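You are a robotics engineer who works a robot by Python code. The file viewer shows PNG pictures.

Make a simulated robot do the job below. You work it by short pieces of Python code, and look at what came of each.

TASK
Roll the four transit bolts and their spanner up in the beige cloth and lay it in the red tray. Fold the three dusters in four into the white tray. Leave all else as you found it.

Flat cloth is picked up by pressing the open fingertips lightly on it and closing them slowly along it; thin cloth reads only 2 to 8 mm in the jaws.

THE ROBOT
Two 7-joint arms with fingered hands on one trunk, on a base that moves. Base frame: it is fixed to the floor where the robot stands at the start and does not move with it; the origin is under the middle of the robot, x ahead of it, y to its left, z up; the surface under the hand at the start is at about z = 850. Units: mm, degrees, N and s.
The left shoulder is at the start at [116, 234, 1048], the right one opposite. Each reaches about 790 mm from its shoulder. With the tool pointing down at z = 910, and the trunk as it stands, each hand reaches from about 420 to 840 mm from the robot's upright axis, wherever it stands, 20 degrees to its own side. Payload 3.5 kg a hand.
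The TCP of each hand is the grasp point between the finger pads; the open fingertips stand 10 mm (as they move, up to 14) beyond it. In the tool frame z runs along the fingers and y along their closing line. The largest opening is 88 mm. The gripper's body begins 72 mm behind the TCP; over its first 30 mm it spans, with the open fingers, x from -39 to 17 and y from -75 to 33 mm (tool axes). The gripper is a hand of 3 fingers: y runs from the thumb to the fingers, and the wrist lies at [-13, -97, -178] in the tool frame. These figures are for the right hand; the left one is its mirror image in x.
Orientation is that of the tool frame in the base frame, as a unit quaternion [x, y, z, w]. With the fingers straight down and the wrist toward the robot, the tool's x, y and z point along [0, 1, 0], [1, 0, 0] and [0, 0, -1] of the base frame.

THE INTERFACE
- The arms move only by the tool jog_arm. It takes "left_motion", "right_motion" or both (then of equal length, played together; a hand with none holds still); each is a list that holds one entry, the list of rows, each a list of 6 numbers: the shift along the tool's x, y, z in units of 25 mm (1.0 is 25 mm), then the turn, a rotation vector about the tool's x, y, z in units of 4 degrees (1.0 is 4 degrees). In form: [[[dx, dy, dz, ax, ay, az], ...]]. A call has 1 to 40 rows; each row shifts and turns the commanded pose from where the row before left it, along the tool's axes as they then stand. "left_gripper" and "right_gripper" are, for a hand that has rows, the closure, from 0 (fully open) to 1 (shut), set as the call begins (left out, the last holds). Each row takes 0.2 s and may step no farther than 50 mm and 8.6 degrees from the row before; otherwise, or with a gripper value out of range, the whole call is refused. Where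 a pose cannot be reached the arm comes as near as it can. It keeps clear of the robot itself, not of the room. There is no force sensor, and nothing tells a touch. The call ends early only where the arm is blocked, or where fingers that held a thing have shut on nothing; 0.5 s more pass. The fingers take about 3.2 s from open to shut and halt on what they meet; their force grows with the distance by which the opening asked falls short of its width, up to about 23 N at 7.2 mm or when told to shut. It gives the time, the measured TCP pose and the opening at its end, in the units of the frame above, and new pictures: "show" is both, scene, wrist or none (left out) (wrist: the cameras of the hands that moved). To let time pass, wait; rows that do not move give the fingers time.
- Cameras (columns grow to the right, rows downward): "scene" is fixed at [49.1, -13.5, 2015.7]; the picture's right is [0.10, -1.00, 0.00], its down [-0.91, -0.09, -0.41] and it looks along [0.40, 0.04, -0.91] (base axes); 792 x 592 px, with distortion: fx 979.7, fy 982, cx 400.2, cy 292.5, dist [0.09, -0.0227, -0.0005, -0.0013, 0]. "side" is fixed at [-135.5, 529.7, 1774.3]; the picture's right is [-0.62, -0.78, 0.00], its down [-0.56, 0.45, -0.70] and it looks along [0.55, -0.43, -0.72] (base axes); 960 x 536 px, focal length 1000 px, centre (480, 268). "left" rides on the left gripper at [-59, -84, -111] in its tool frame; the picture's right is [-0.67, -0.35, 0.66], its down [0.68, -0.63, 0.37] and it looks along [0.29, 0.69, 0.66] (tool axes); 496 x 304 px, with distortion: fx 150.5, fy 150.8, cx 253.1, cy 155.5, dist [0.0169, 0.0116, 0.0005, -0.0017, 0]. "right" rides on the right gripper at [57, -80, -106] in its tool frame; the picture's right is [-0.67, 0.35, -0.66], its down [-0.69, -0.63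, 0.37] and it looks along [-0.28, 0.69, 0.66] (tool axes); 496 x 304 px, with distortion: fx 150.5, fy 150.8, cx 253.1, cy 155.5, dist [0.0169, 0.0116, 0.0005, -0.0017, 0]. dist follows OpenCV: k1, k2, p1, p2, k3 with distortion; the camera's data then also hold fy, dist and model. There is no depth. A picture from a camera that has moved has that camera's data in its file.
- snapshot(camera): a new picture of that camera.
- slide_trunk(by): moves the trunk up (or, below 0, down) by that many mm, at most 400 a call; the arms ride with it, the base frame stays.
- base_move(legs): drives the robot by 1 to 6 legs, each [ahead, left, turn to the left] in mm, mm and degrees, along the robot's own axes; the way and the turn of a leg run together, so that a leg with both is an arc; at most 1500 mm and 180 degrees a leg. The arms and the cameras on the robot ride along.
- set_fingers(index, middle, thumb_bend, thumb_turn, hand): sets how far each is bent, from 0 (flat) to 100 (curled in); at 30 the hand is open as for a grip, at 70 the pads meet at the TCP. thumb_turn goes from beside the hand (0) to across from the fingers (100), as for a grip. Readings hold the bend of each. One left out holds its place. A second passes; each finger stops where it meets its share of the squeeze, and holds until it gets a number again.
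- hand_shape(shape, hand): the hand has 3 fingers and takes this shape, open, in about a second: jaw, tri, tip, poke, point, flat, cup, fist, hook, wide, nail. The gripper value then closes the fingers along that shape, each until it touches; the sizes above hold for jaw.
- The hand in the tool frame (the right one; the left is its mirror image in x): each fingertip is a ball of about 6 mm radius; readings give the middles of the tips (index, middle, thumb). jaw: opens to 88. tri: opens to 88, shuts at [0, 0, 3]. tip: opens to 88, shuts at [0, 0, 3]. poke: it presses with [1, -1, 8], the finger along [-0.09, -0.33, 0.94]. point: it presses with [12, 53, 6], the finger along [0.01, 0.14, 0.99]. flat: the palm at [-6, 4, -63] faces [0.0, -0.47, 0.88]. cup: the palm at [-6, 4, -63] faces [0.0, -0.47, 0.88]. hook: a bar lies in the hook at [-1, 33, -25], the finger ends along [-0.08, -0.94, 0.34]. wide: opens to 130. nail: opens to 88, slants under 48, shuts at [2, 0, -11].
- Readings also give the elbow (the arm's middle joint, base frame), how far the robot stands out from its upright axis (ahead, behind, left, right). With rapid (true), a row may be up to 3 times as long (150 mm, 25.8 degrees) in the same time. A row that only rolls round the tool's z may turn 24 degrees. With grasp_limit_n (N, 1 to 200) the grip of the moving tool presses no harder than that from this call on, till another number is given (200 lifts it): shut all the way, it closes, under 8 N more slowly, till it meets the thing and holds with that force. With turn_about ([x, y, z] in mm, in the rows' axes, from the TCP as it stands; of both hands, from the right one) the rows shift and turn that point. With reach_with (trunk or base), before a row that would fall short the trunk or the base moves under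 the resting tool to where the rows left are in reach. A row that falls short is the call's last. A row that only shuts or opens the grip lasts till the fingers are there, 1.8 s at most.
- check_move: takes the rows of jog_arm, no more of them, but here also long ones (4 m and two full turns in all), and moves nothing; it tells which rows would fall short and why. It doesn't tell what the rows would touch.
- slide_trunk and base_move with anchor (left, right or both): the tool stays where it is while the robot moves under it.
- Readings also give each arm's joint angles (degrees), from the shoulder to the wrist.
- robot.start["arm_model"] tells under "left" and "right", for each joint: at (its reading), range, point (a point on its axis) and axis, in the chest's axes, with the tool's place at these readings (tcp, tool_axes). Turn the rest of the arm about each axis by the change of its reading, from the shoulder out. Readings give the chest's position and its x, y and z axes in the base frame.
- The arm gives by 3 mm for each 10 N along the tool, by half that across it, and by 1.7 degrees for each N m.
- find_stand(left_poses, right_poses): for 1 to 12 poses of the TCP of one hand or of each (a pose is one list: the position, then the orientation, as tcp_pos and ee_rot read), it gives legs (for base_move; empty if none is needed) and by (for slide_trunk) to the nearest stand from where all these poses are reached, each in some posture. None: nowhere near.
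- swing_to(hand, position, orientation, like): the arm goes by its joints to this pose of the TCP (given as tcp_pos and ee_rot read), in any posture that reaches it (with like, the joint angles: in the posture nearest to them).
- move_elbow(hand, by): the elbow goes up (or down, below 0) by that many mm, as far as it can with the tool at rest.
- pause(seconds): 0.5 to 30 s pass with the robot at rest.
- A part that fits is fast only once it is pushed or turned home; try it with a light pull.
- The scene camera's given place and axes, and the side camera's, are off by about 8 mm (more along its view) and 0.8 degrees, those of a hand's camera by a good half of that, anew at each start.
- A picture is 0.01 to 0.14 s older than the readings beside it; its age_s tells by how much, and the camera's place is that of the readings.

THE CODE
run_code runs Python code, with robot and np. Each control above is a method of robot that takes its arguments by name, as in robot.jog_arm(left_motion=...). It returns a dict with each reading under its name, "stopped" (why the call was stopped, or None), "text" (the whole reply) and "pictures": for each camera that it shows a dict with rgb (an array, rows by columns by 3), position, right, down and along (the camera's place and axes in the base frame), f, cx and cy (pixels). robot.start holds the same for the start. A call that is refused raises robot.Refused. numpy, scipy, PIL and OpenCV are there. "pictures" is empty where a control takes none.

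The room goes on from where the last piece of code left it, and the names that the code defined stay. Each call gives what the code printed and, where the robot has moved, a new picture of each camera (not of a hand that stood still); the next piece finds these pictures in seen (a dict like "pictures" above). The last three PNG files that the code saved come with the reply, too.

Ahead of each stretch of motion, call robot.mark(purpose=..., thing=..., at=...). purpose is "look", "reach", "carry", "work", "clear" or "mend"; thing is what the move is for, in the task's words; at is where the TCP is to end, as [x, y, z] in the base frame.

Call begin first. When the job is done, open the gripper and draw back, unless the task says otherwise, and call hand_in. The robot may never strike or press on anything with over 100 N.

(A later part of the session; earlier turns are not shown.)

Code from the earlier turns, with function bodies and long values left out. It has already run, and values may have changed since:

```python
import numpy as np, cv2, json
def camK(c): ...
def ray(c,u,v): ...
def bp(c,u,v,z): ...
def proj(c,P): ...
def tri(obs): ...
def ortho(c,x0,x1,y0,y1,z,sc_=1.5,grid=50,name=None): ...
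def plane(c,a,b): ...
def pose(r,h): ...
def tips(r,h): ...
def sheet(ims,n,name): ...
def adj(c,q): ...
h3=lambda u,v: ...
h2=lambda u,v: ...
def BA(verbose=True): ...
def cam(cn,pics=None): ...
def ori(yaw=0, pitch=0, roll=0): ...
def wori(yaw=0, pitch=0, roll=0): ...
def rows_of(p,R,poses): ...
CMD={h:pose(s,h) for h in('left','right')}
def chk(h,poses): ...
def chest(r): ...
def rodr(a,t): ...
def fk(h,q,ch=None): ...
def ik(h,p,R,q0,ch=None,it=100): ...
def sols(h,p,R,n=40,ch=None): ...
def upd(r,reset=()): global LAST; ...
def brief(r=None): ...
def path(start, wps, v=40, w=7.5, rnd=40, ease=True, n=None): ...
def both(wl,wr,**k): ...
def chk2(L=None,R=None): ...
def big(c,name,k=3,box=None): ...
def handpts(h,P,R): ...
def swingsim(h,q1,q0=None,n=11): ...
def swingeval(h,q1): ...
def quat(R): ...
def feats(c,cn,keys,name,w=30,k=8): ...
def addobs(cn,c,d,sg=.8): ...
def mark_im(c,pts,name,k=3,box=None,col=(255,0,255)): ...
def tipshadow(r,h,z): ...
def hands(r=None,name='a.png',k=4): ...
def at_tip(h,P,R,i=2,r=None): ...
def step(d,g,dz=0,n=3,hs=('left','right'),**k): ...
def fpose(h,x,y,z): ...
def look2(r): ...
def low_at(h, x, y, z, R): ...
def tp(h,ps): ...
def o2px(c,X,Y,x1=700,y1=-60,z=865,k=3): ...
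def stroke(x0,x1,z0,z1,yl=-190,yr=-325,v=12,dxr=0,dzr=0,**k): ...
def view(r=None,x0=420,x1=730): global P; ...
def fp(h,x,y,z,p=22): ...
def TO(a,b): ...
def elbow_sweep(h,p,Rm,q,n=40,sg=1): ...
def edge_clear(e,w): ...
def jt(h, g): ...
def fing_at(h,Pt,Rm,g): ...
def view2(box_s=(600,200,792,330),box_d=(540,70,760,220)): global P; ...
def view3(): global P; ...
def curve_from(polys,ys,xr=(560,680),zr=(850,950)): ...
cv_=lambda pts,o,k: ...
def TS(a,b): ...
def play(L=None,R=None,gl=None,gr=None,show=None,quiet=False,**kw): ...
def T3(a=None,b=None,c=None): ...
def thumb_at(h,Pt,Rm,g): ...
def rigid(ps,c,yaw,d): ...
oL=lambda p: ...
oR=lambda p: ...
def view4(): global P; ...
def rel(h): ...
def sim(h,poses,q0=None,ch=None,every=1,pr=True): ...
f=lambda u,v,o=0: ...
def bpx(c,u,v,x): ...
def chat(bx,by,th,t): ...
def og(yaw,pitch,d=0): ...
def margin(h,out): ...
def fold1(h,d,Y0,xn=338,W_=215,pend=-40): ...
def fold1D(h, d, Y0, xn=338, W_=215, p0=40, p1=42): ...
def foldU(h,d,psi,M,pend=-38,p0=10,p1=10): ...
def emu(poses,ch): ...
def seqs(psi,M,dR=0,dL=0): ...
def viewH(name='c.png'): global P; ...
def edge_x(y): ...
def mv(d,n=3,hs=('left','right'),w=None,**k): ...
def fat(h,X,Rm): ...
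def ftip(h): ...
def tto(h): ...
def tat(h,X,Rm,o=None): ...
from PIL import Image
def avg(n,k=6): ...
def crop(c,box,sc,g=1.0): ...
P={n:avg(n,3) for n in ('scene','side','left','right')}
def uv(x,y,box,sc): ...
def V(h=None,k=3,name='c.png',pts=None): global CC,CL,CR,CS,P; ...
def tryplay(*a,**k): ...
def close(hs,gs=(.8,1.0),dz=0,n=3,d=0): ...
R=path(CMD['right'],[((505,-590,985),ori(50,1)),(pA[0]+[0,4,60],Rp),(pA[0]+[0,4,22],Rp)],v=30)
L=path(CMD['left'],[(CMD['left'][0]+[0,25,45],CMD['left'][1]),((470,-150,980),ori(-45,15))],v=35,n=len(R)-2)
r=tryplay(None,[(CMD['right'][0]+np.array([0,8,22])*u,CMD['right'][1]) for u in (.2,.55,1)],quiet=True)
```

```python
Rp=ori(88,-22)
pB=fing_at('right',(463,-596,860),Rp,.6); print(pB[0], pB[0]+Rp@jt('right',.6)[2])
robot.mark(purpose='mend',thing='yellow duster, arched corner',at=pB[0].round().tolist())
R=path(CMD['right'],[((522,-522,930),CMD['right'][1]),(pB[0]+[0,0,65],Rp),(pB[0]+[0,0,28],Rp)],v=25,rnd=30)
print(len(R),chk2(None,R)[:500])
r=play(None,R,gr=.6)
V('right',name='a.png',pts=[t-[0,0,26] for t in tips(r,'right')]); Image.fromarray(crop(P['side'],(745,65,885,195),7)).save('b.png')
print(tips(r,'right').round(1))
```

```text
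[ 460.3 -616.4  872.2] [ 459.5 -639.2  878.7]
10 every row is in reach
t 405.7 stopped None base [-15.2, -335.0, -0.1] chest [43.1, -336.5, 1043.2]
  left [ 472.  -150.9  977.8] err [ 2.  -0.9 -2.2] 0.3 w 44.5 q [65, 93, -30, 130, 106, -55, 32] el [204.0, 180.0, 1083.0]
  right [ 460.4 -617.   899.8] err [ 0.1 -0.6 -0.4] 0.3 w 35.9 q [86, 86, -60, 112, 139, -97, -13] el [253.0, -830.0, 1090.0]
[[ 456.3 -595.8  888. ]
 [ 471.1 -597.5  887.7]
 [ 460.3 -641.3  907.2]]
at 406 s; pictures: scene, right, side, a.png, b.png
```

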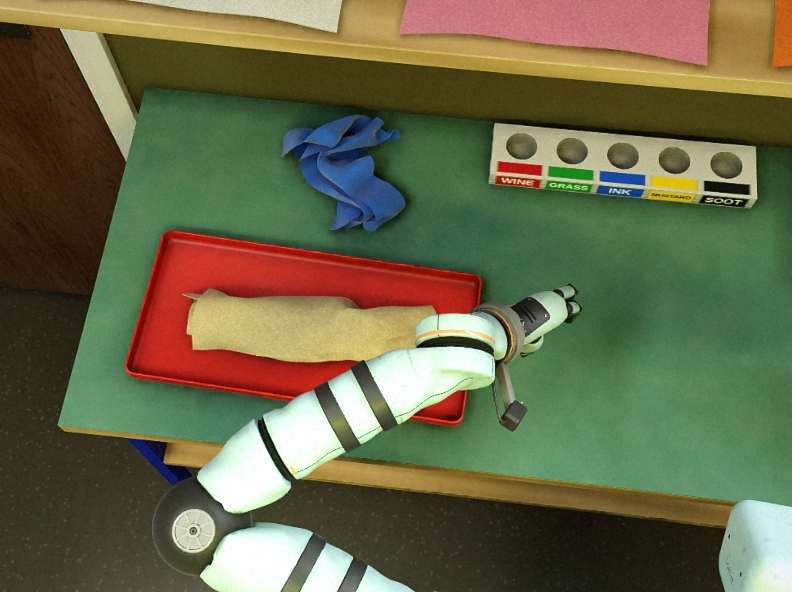

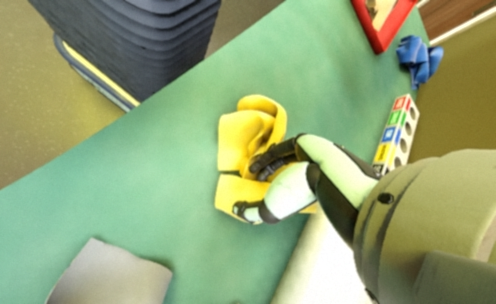

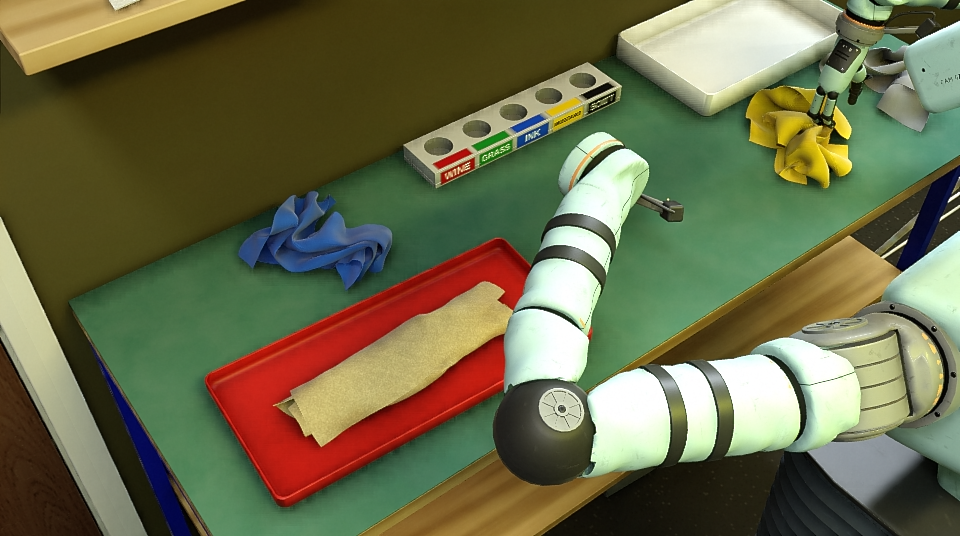

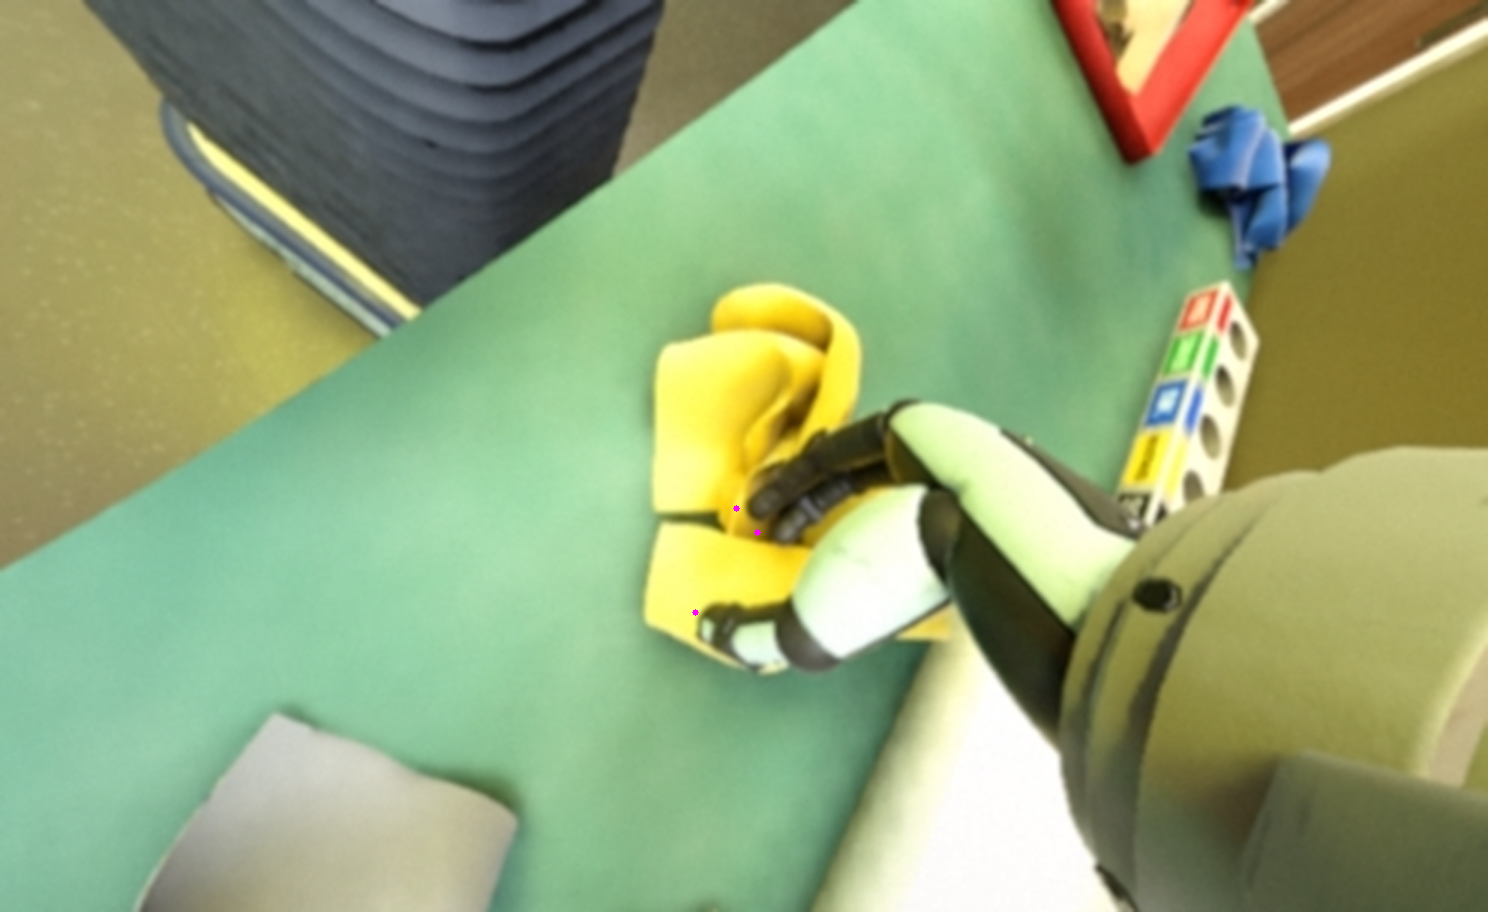

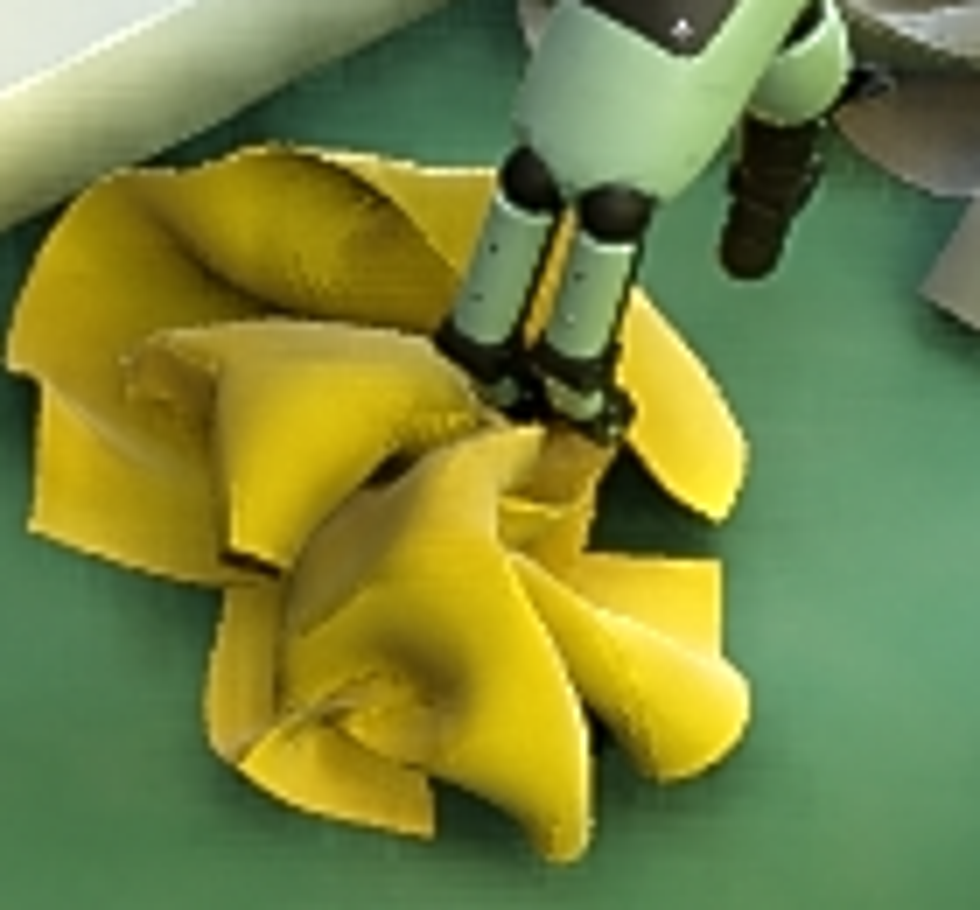

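```python
r=mv([-4,2,-28],n=4,hs=('right',),w=[.4,.75,.95,1],quiet=True)
r=mv([0,-10,-1],n=2,hs=('right',),gr=.72,quiet=True)
V('right',name='a.png'); Image.fromarray(crop(P['side'],(775,75,885,195),8)).save('b.png')
```

```text
right [[452.4, -593.4, 860.2], [467.3, -595.0, 860.1], [456.4, -638.9, 879.4]] [54.0, 54.0, 53.0, 100.0]
right [[451.6, -613.7, 865.7], [466.1, -613.1, 863.0], [455.7, -631.3, 875.8]] [68.0, 64.0, 62.0, 100.0]
at 408 s; pictures: scene, right, side, a.png, b.png
```

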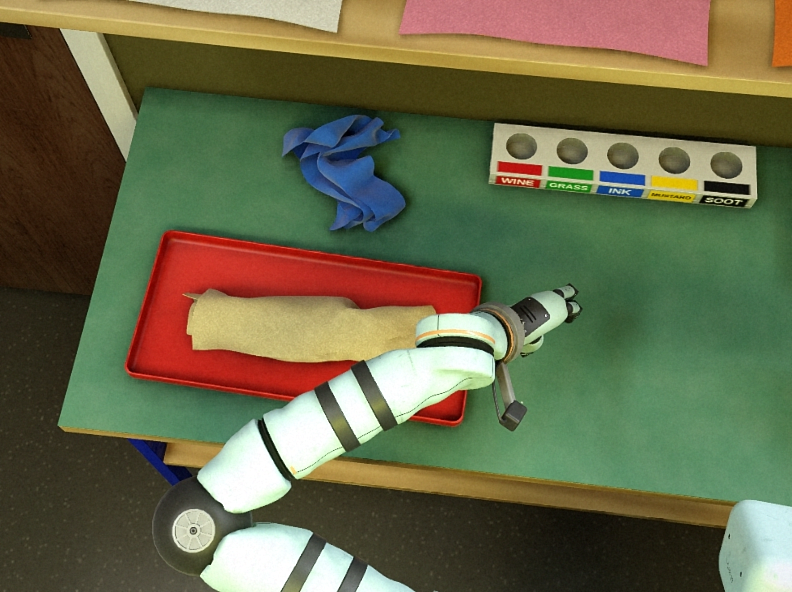

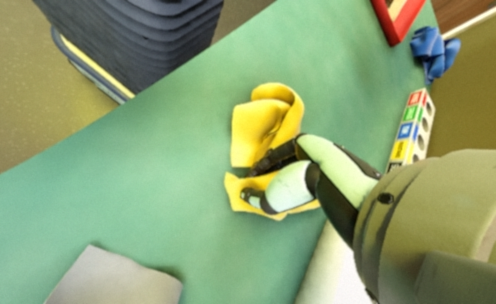

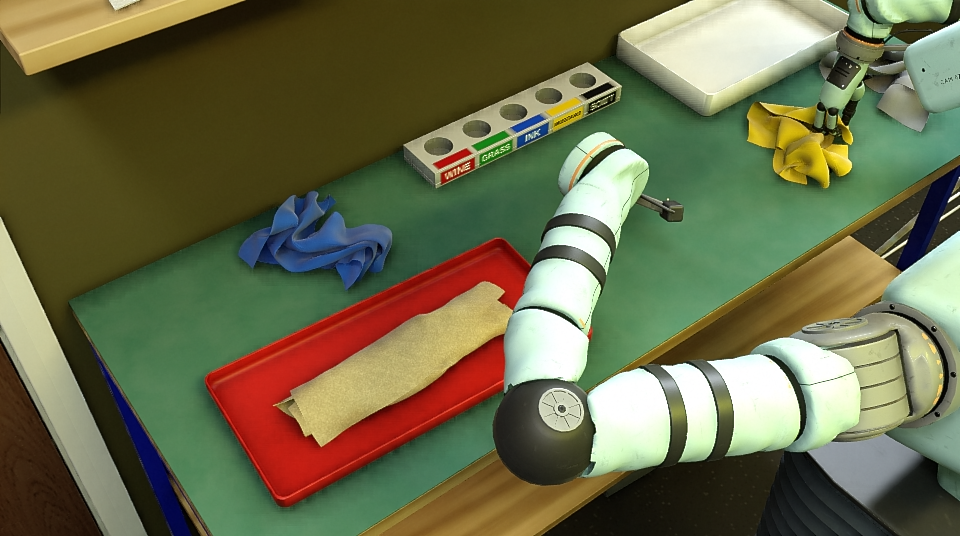

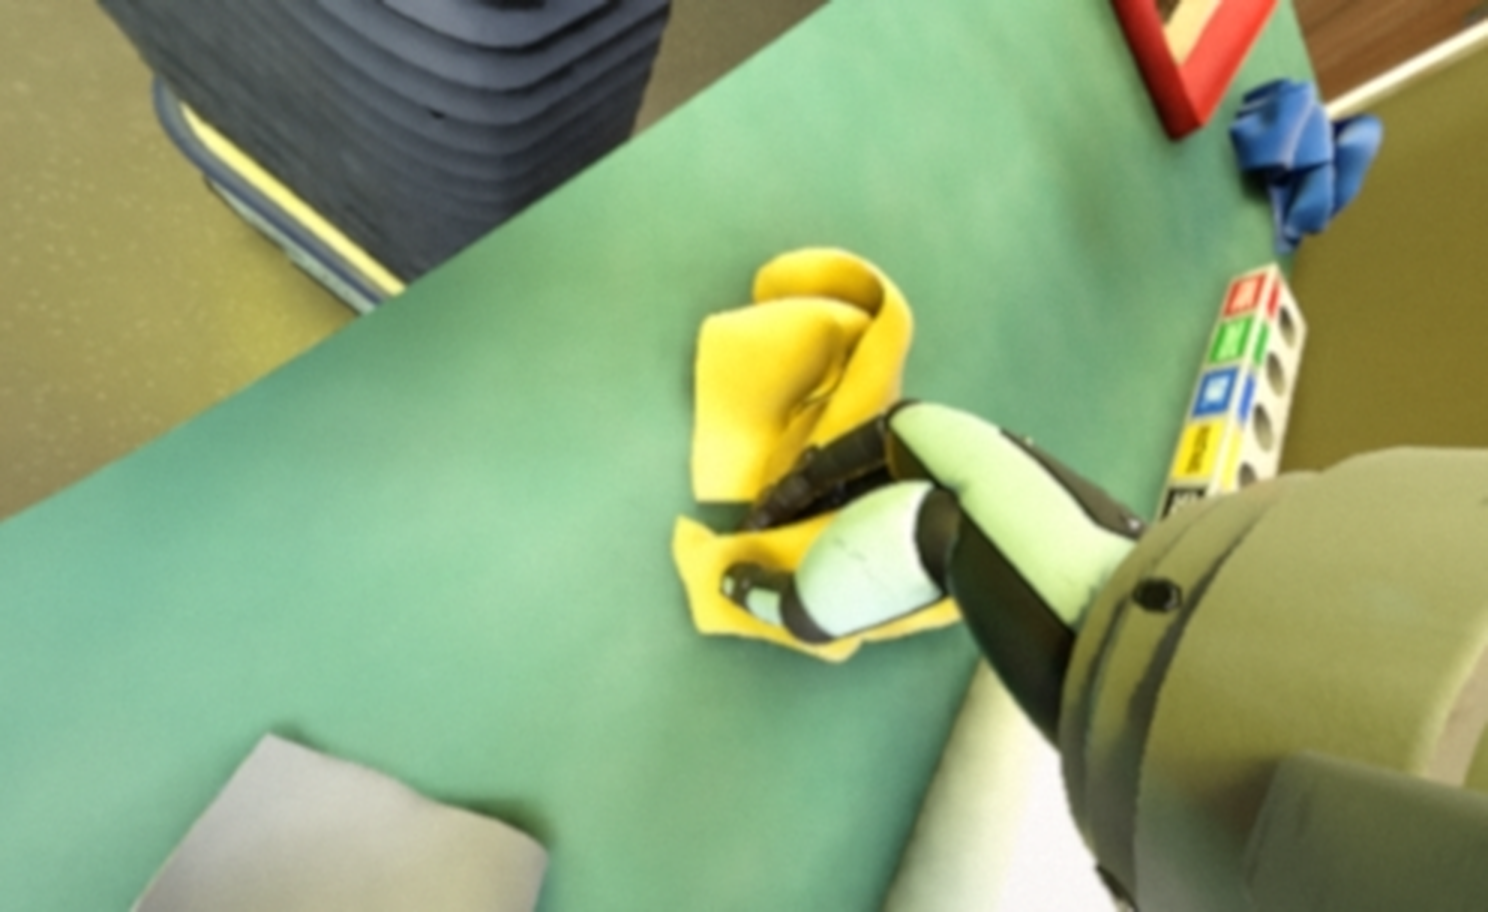

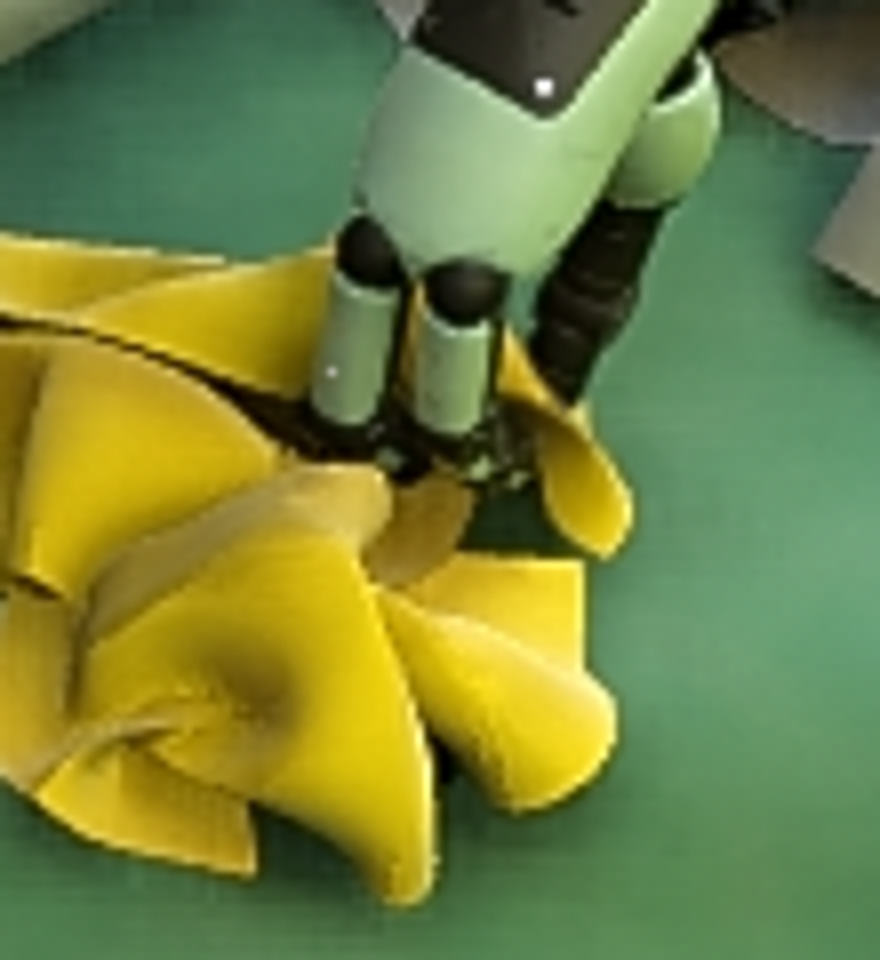

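```python
r=mv([0,-6,-4],n=2,hs=('right',),quiet=True)
r=close(('right',),gs=(1.0,),n=3)
robot.mark(purpose='work',thing='lift the yellow duster by its corner',at=[456,-615,920])
r=tryplay(None,[(CMD['right'][0]+np.array([0,8,45])*u,CMD['right'][1]) for u in (.15,.45,.8,1)],quiet=True); print(r['right_gripper_width'],r['right_fingertips'])
V('right',name='a.png'); Image.fromarray(crop(P['side'],(735,45,885,195),6)).save('b.png')
```

```text
right [[451.8, -620.7, 860.4], [465.3, -622.6, 860.4], [455.6, -641.6, 869.5]] [66.0, 66.0, 66.0, 100.0]
1.0 right w 2.3 [[450.6, -626.6, 863.3], [466.5, -628.7, 863.9], [457.3, -629.8, 867.9]]
0.5 [[6.5, 4.7, 3.6], [-7.5, 3.7, 3.4], [0.5, 0.1, 0.8]]
at 412 s; pictures: scene, right, side, a.png, b.png
```

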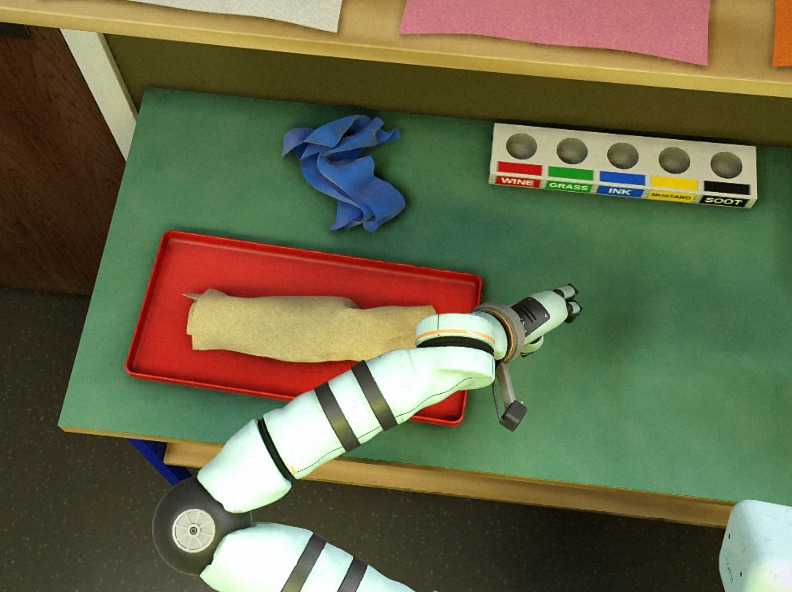

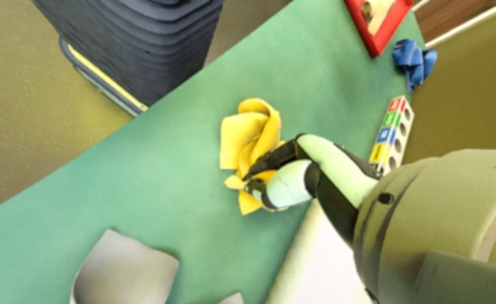

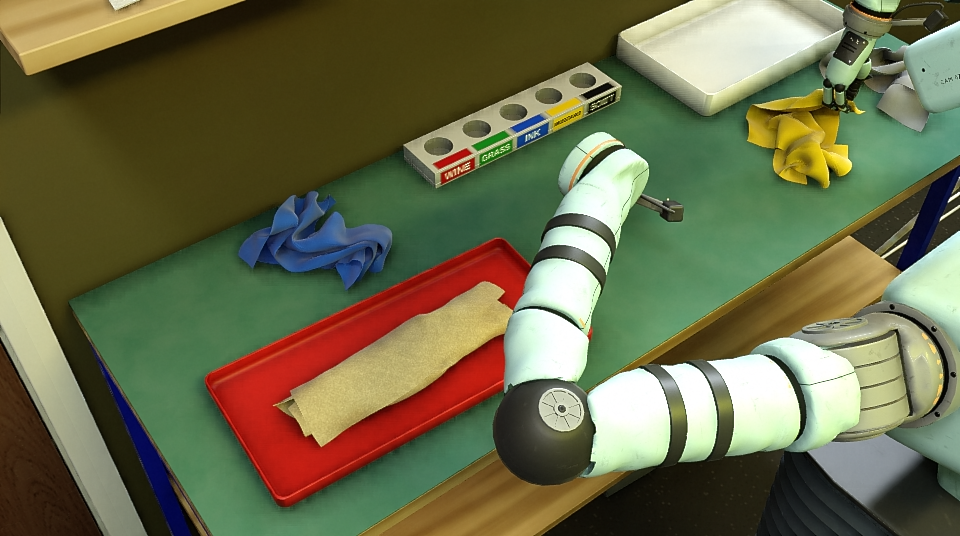

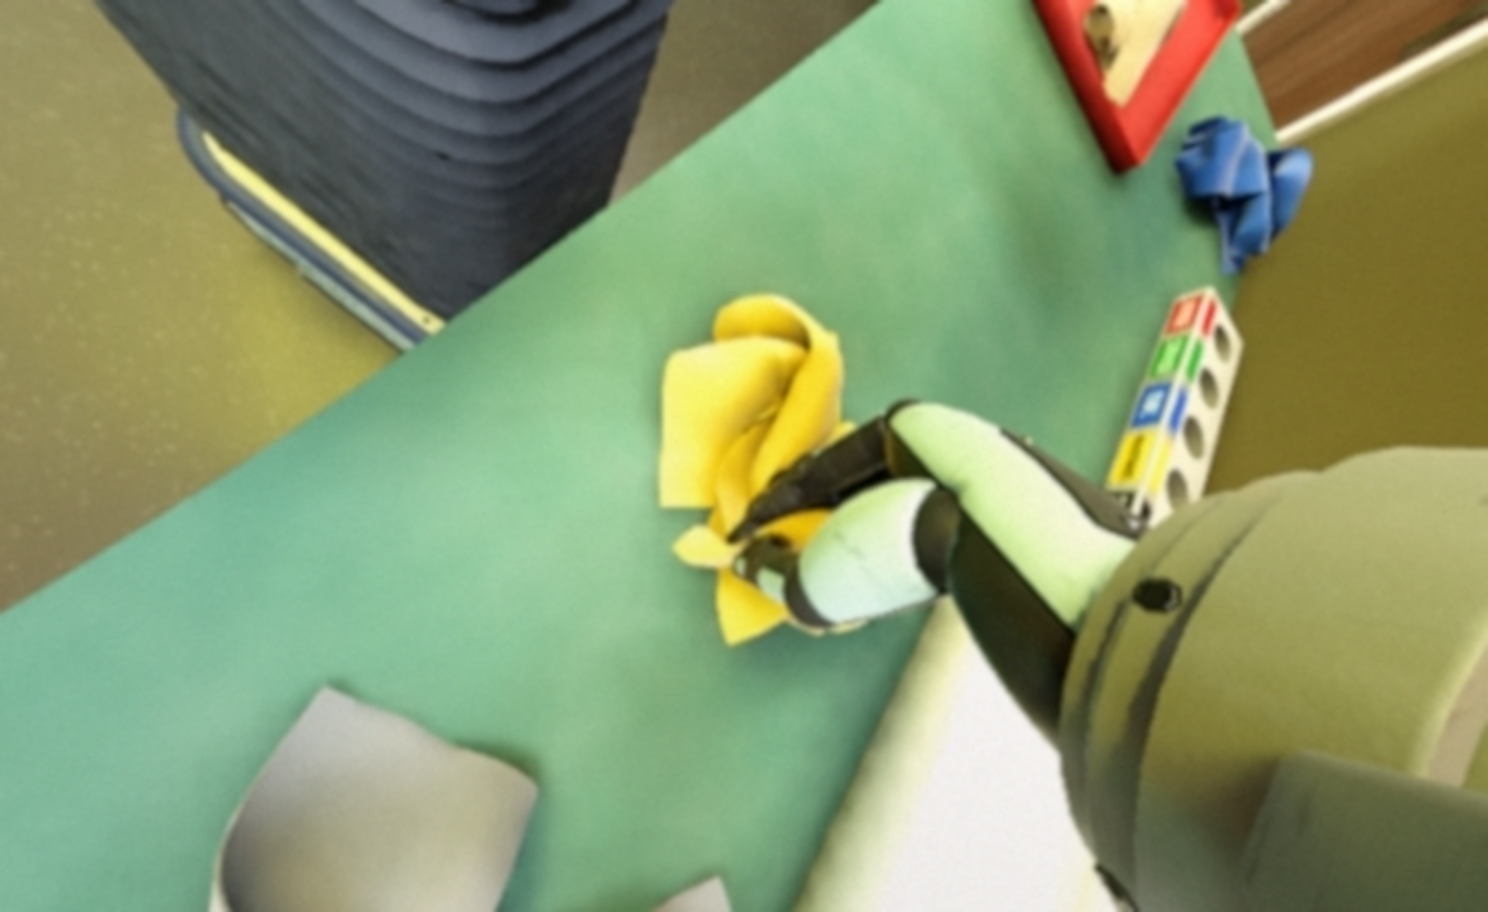

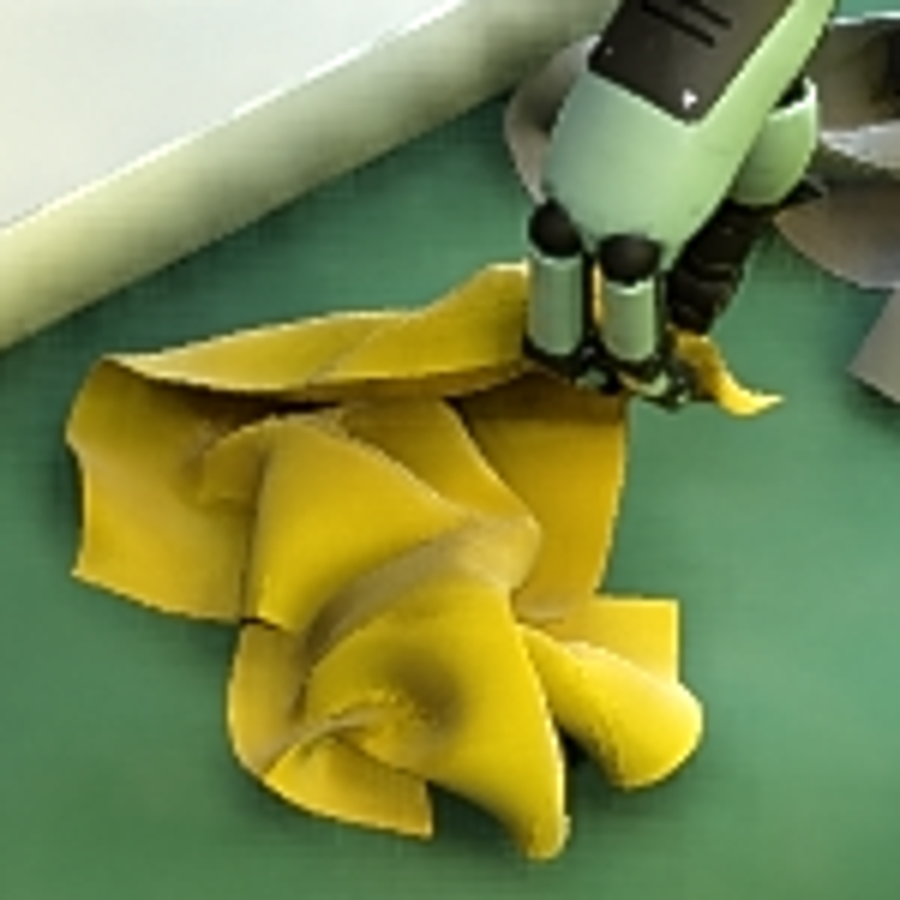

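```python
R=path(CMD['right'],[((465,-590,1060),ori(70,-5)),((490,-370,1170),ori(30,20))],v=30,rnd=60)
print(len(R),chk2(None,R)[:500]); o=sim('right',R,every=4)
robot.mark(purpose='carry',thing='yellow duster, hanging from a corner',at=[490,-370,1170])
r=tryplay(None,R+[R[-1]]*2)
V(None,name='a.png'); Image.fromarray(crop(P['side'],(600,0,900,260),4)).save('b.png'); Image.fromarray(crop(P['scene'],(560,150,792,400),4)).save('c.png')
```

```text
15 every row is in reach
  r [ 457 -619  928] e 0.000 [ 88  87 -58 110 143 -98 -11] el [ 247 -832 1099] wr [ 467 -649 1128]
  r [ 464 -589 1038] e 0.000 [ 98  90 -54 105 153 -98   2] el [ 239 -829 1128] wr [ 453 -664 1226]
  r [ 475 -503 1103] e 0.000 [109  84 -54 110 137 -84  28] el [ 261 -808 1151] wr [ 415 -598 1273]
  r [ 487 -400 1155] e 0.000 [124  71 -60 113 112 -82  68] el [ 303 -749 1192] wr [ 375 -491 1298]
  r [ 490 -370 1170] e 0.000 [129  66 -63 112 107 -84  79] el [ 313 -723 1209] wr [ 365 -457 1304]
t 415.5 stopped None base [-15.2, -335.0, -0.1] chest [42.8, -336.0, 1044.0]
  left [ 472.1 -150.3  977.5] err [ 2.1 -0.3 -2.5] 0.4 w 44.5 q [65, 93, -30, 130, 106, -55, 32] el [204.0, 180.0, 1083.0]
  right [ 490.2 -369.4 1169.8] err [ 0.2  0.6 -0.2] 0.2 w 0.0 q [128, 66, -62, 113, 107, -85, 80] el [312.0, -724.0, 1210.0]
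at 417 s; pictures: scene, right, side, a.png, b.png, c.png
```

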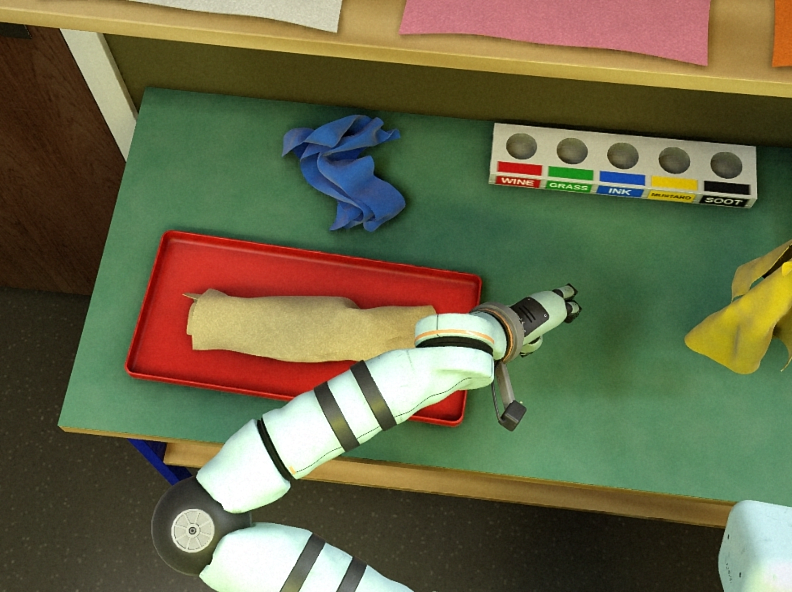

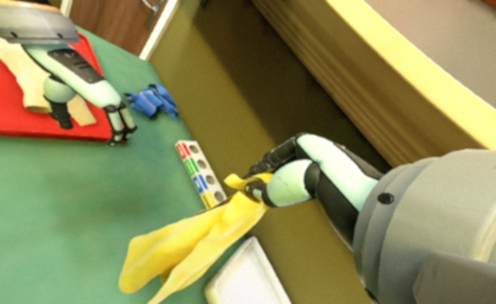

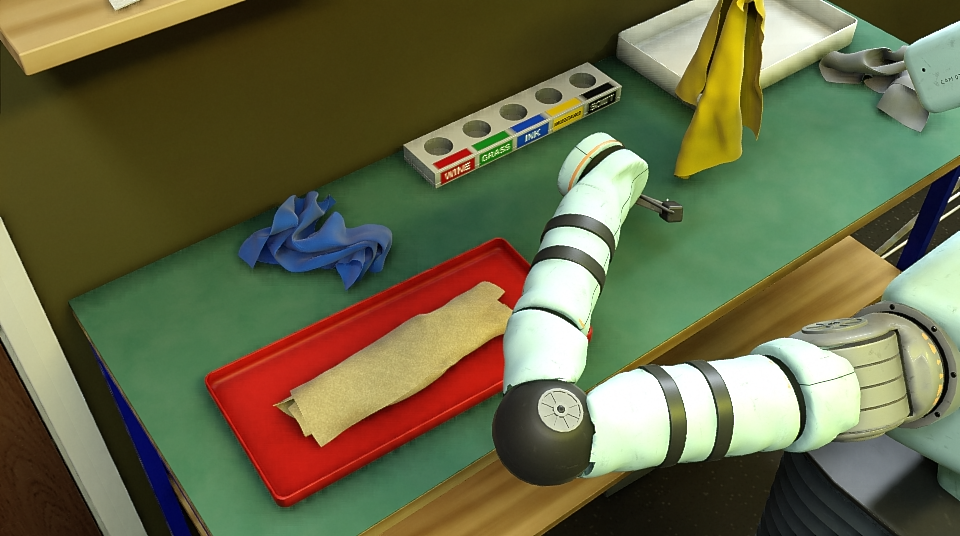

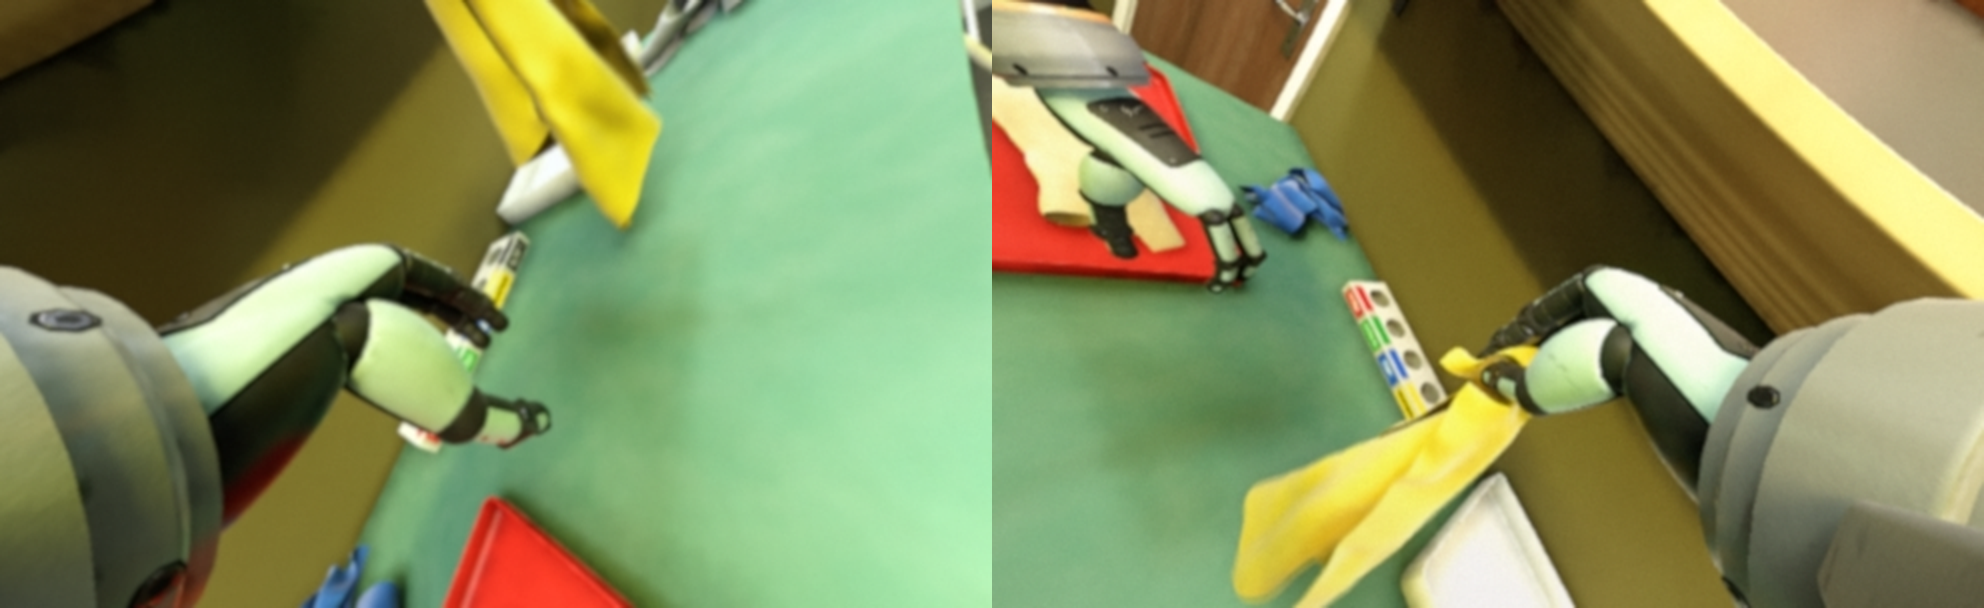

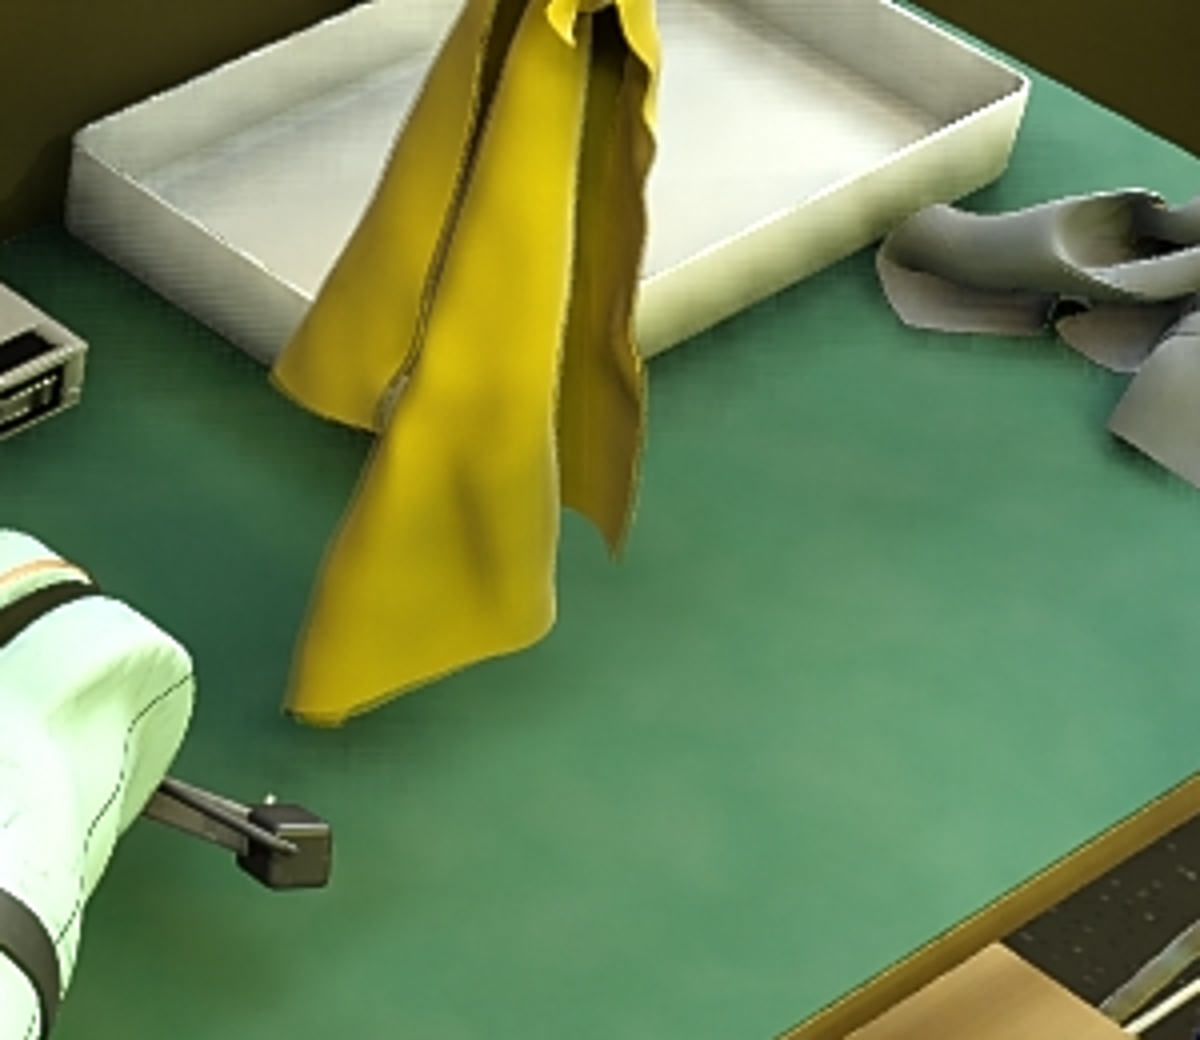

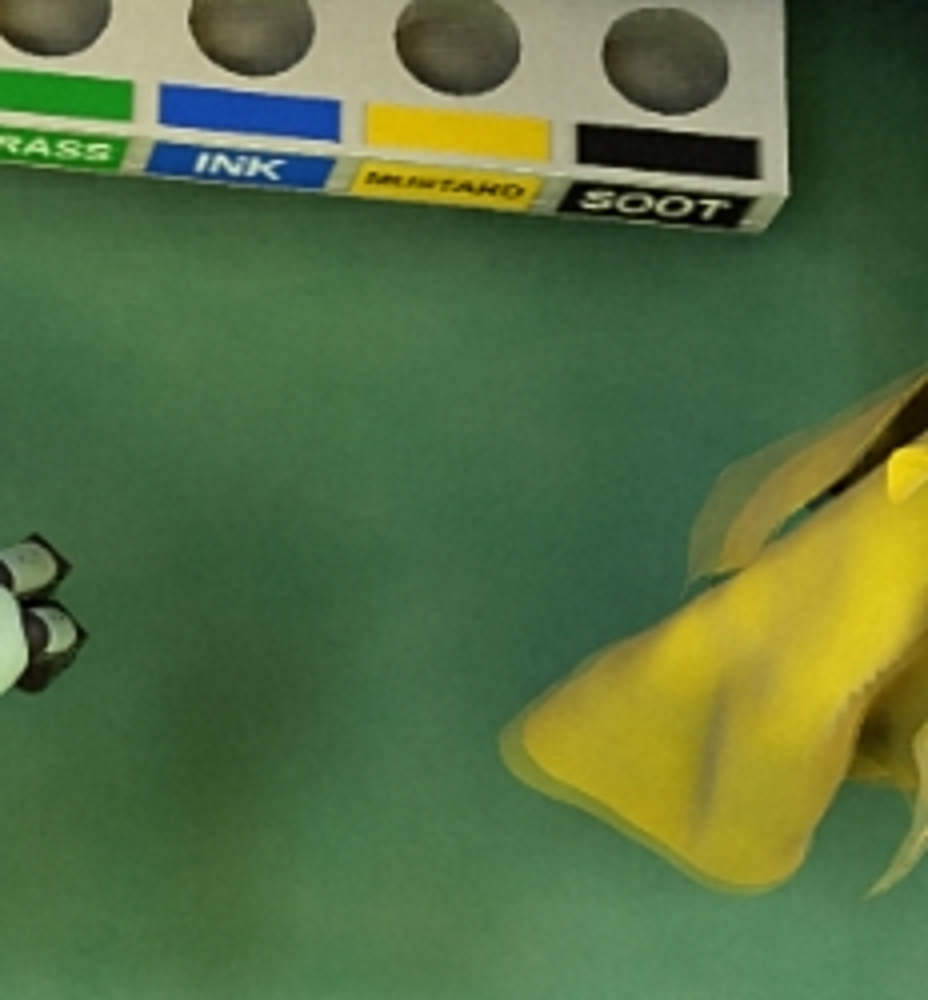

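```python
r=upd(robot.pause(seconds=1.0)); print(r['right_gripper_width'],r['right_fingertips'])
def avg(n,k=1):
    ps=[robot.snapshot(camera=n)['pictures'][n] for _ in range(k)]
    c=dict(ps[-1]); c['rgb']=np.mean([p['rgb'].astype(float) for p in ps],0).round().astype(np.uint8); return c
def V(h=None,k=3,name='c.png',pts=None,nav=1):
    global P,CS,CC,CL,CR
    P={n:avg(n,nav) for n in ('scene','side','left','right')}
    CS,CC,CL,CR=cam('side',P),cam('scene',P),cam('left',P),cam('right',P)
    if h is None:
        Image.fromarray(np.hstack([mark_im(CL,pts,None,2),mark_im(CR,pts,None,2)])).save(name)
    elif h: mark_im(CL if h=='left' else CR,pts,name,k)
def panel(items,name='a.png'):
    # items: (camname, box, scale); ticks are in the camera's own pixels
    ims=[]
    for n,box,sc in items:
        im=crop(P[n],box,sc,1.15 if n in('scene','side') else .9).copy()
        for u in range(int(np.ceil(box[0]/20))*20,box[2],20):
            x=int((u-box[0]+.5)*sc); cv2.line(im,(x,0),(x,7),(255,255,255),1); cv2.putText(im,str(u),(x-12,19),0,.38,(0,255,255),1)
        for v in range(int(np.ceil(box[1]/20))*20,box[3],20):
            y=int((v-box[1]+.5)*sc); cv2.line(im,(0,y),(7,y),(255,255,255),1); cv2.putText(im,str(v),(8,y+4),0,.38,(0,255,255),1)
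        ims.append(im)
    H=max(i.shape[0] for i in ims); global PAN; PAN=[]; x=0
    for (n,box,sc),i in zip(items,ims): PAN.append((x,x+i.shape[1],n,box,sc)); x+=i.shape[1]
    PANS[name]=(PAN,{'side':CS,'scene':CC,'left':CL,'right':CR})
    Image.fromarray(np.hstack([np.pad(i,((0,H-i.shape[0]),(0,0),(0,0))) for i in ims])).save(name)
PANS={}
def ob(name,x,y):
    pan,cs_=PANS[name]
    for x0,x1,n,box,sc in pan:
        if x0<=x<x1: return (cs_[n],*uv(x-x0,y,box,sc))
def T3(*o):
    p,e=tri([ob(*a) for a in o]); print(p.round(1),np.round(e,1)); return p
V(False)
panel([('side',(660,0,790,200),5),('scene',(672,220,792,400),5)],'a.png')
panel([('left',(200,0,350,130),6),('right',(100,160,290,304),5)],'b.png')
```

```text
0.0 [[4.6, 6.6, 2.8], [-10.8, 1.1, 2.3], [-1.0, 0.2, -0.1]]
at 420 s; pictures: scene, side, a.png, b.png
```

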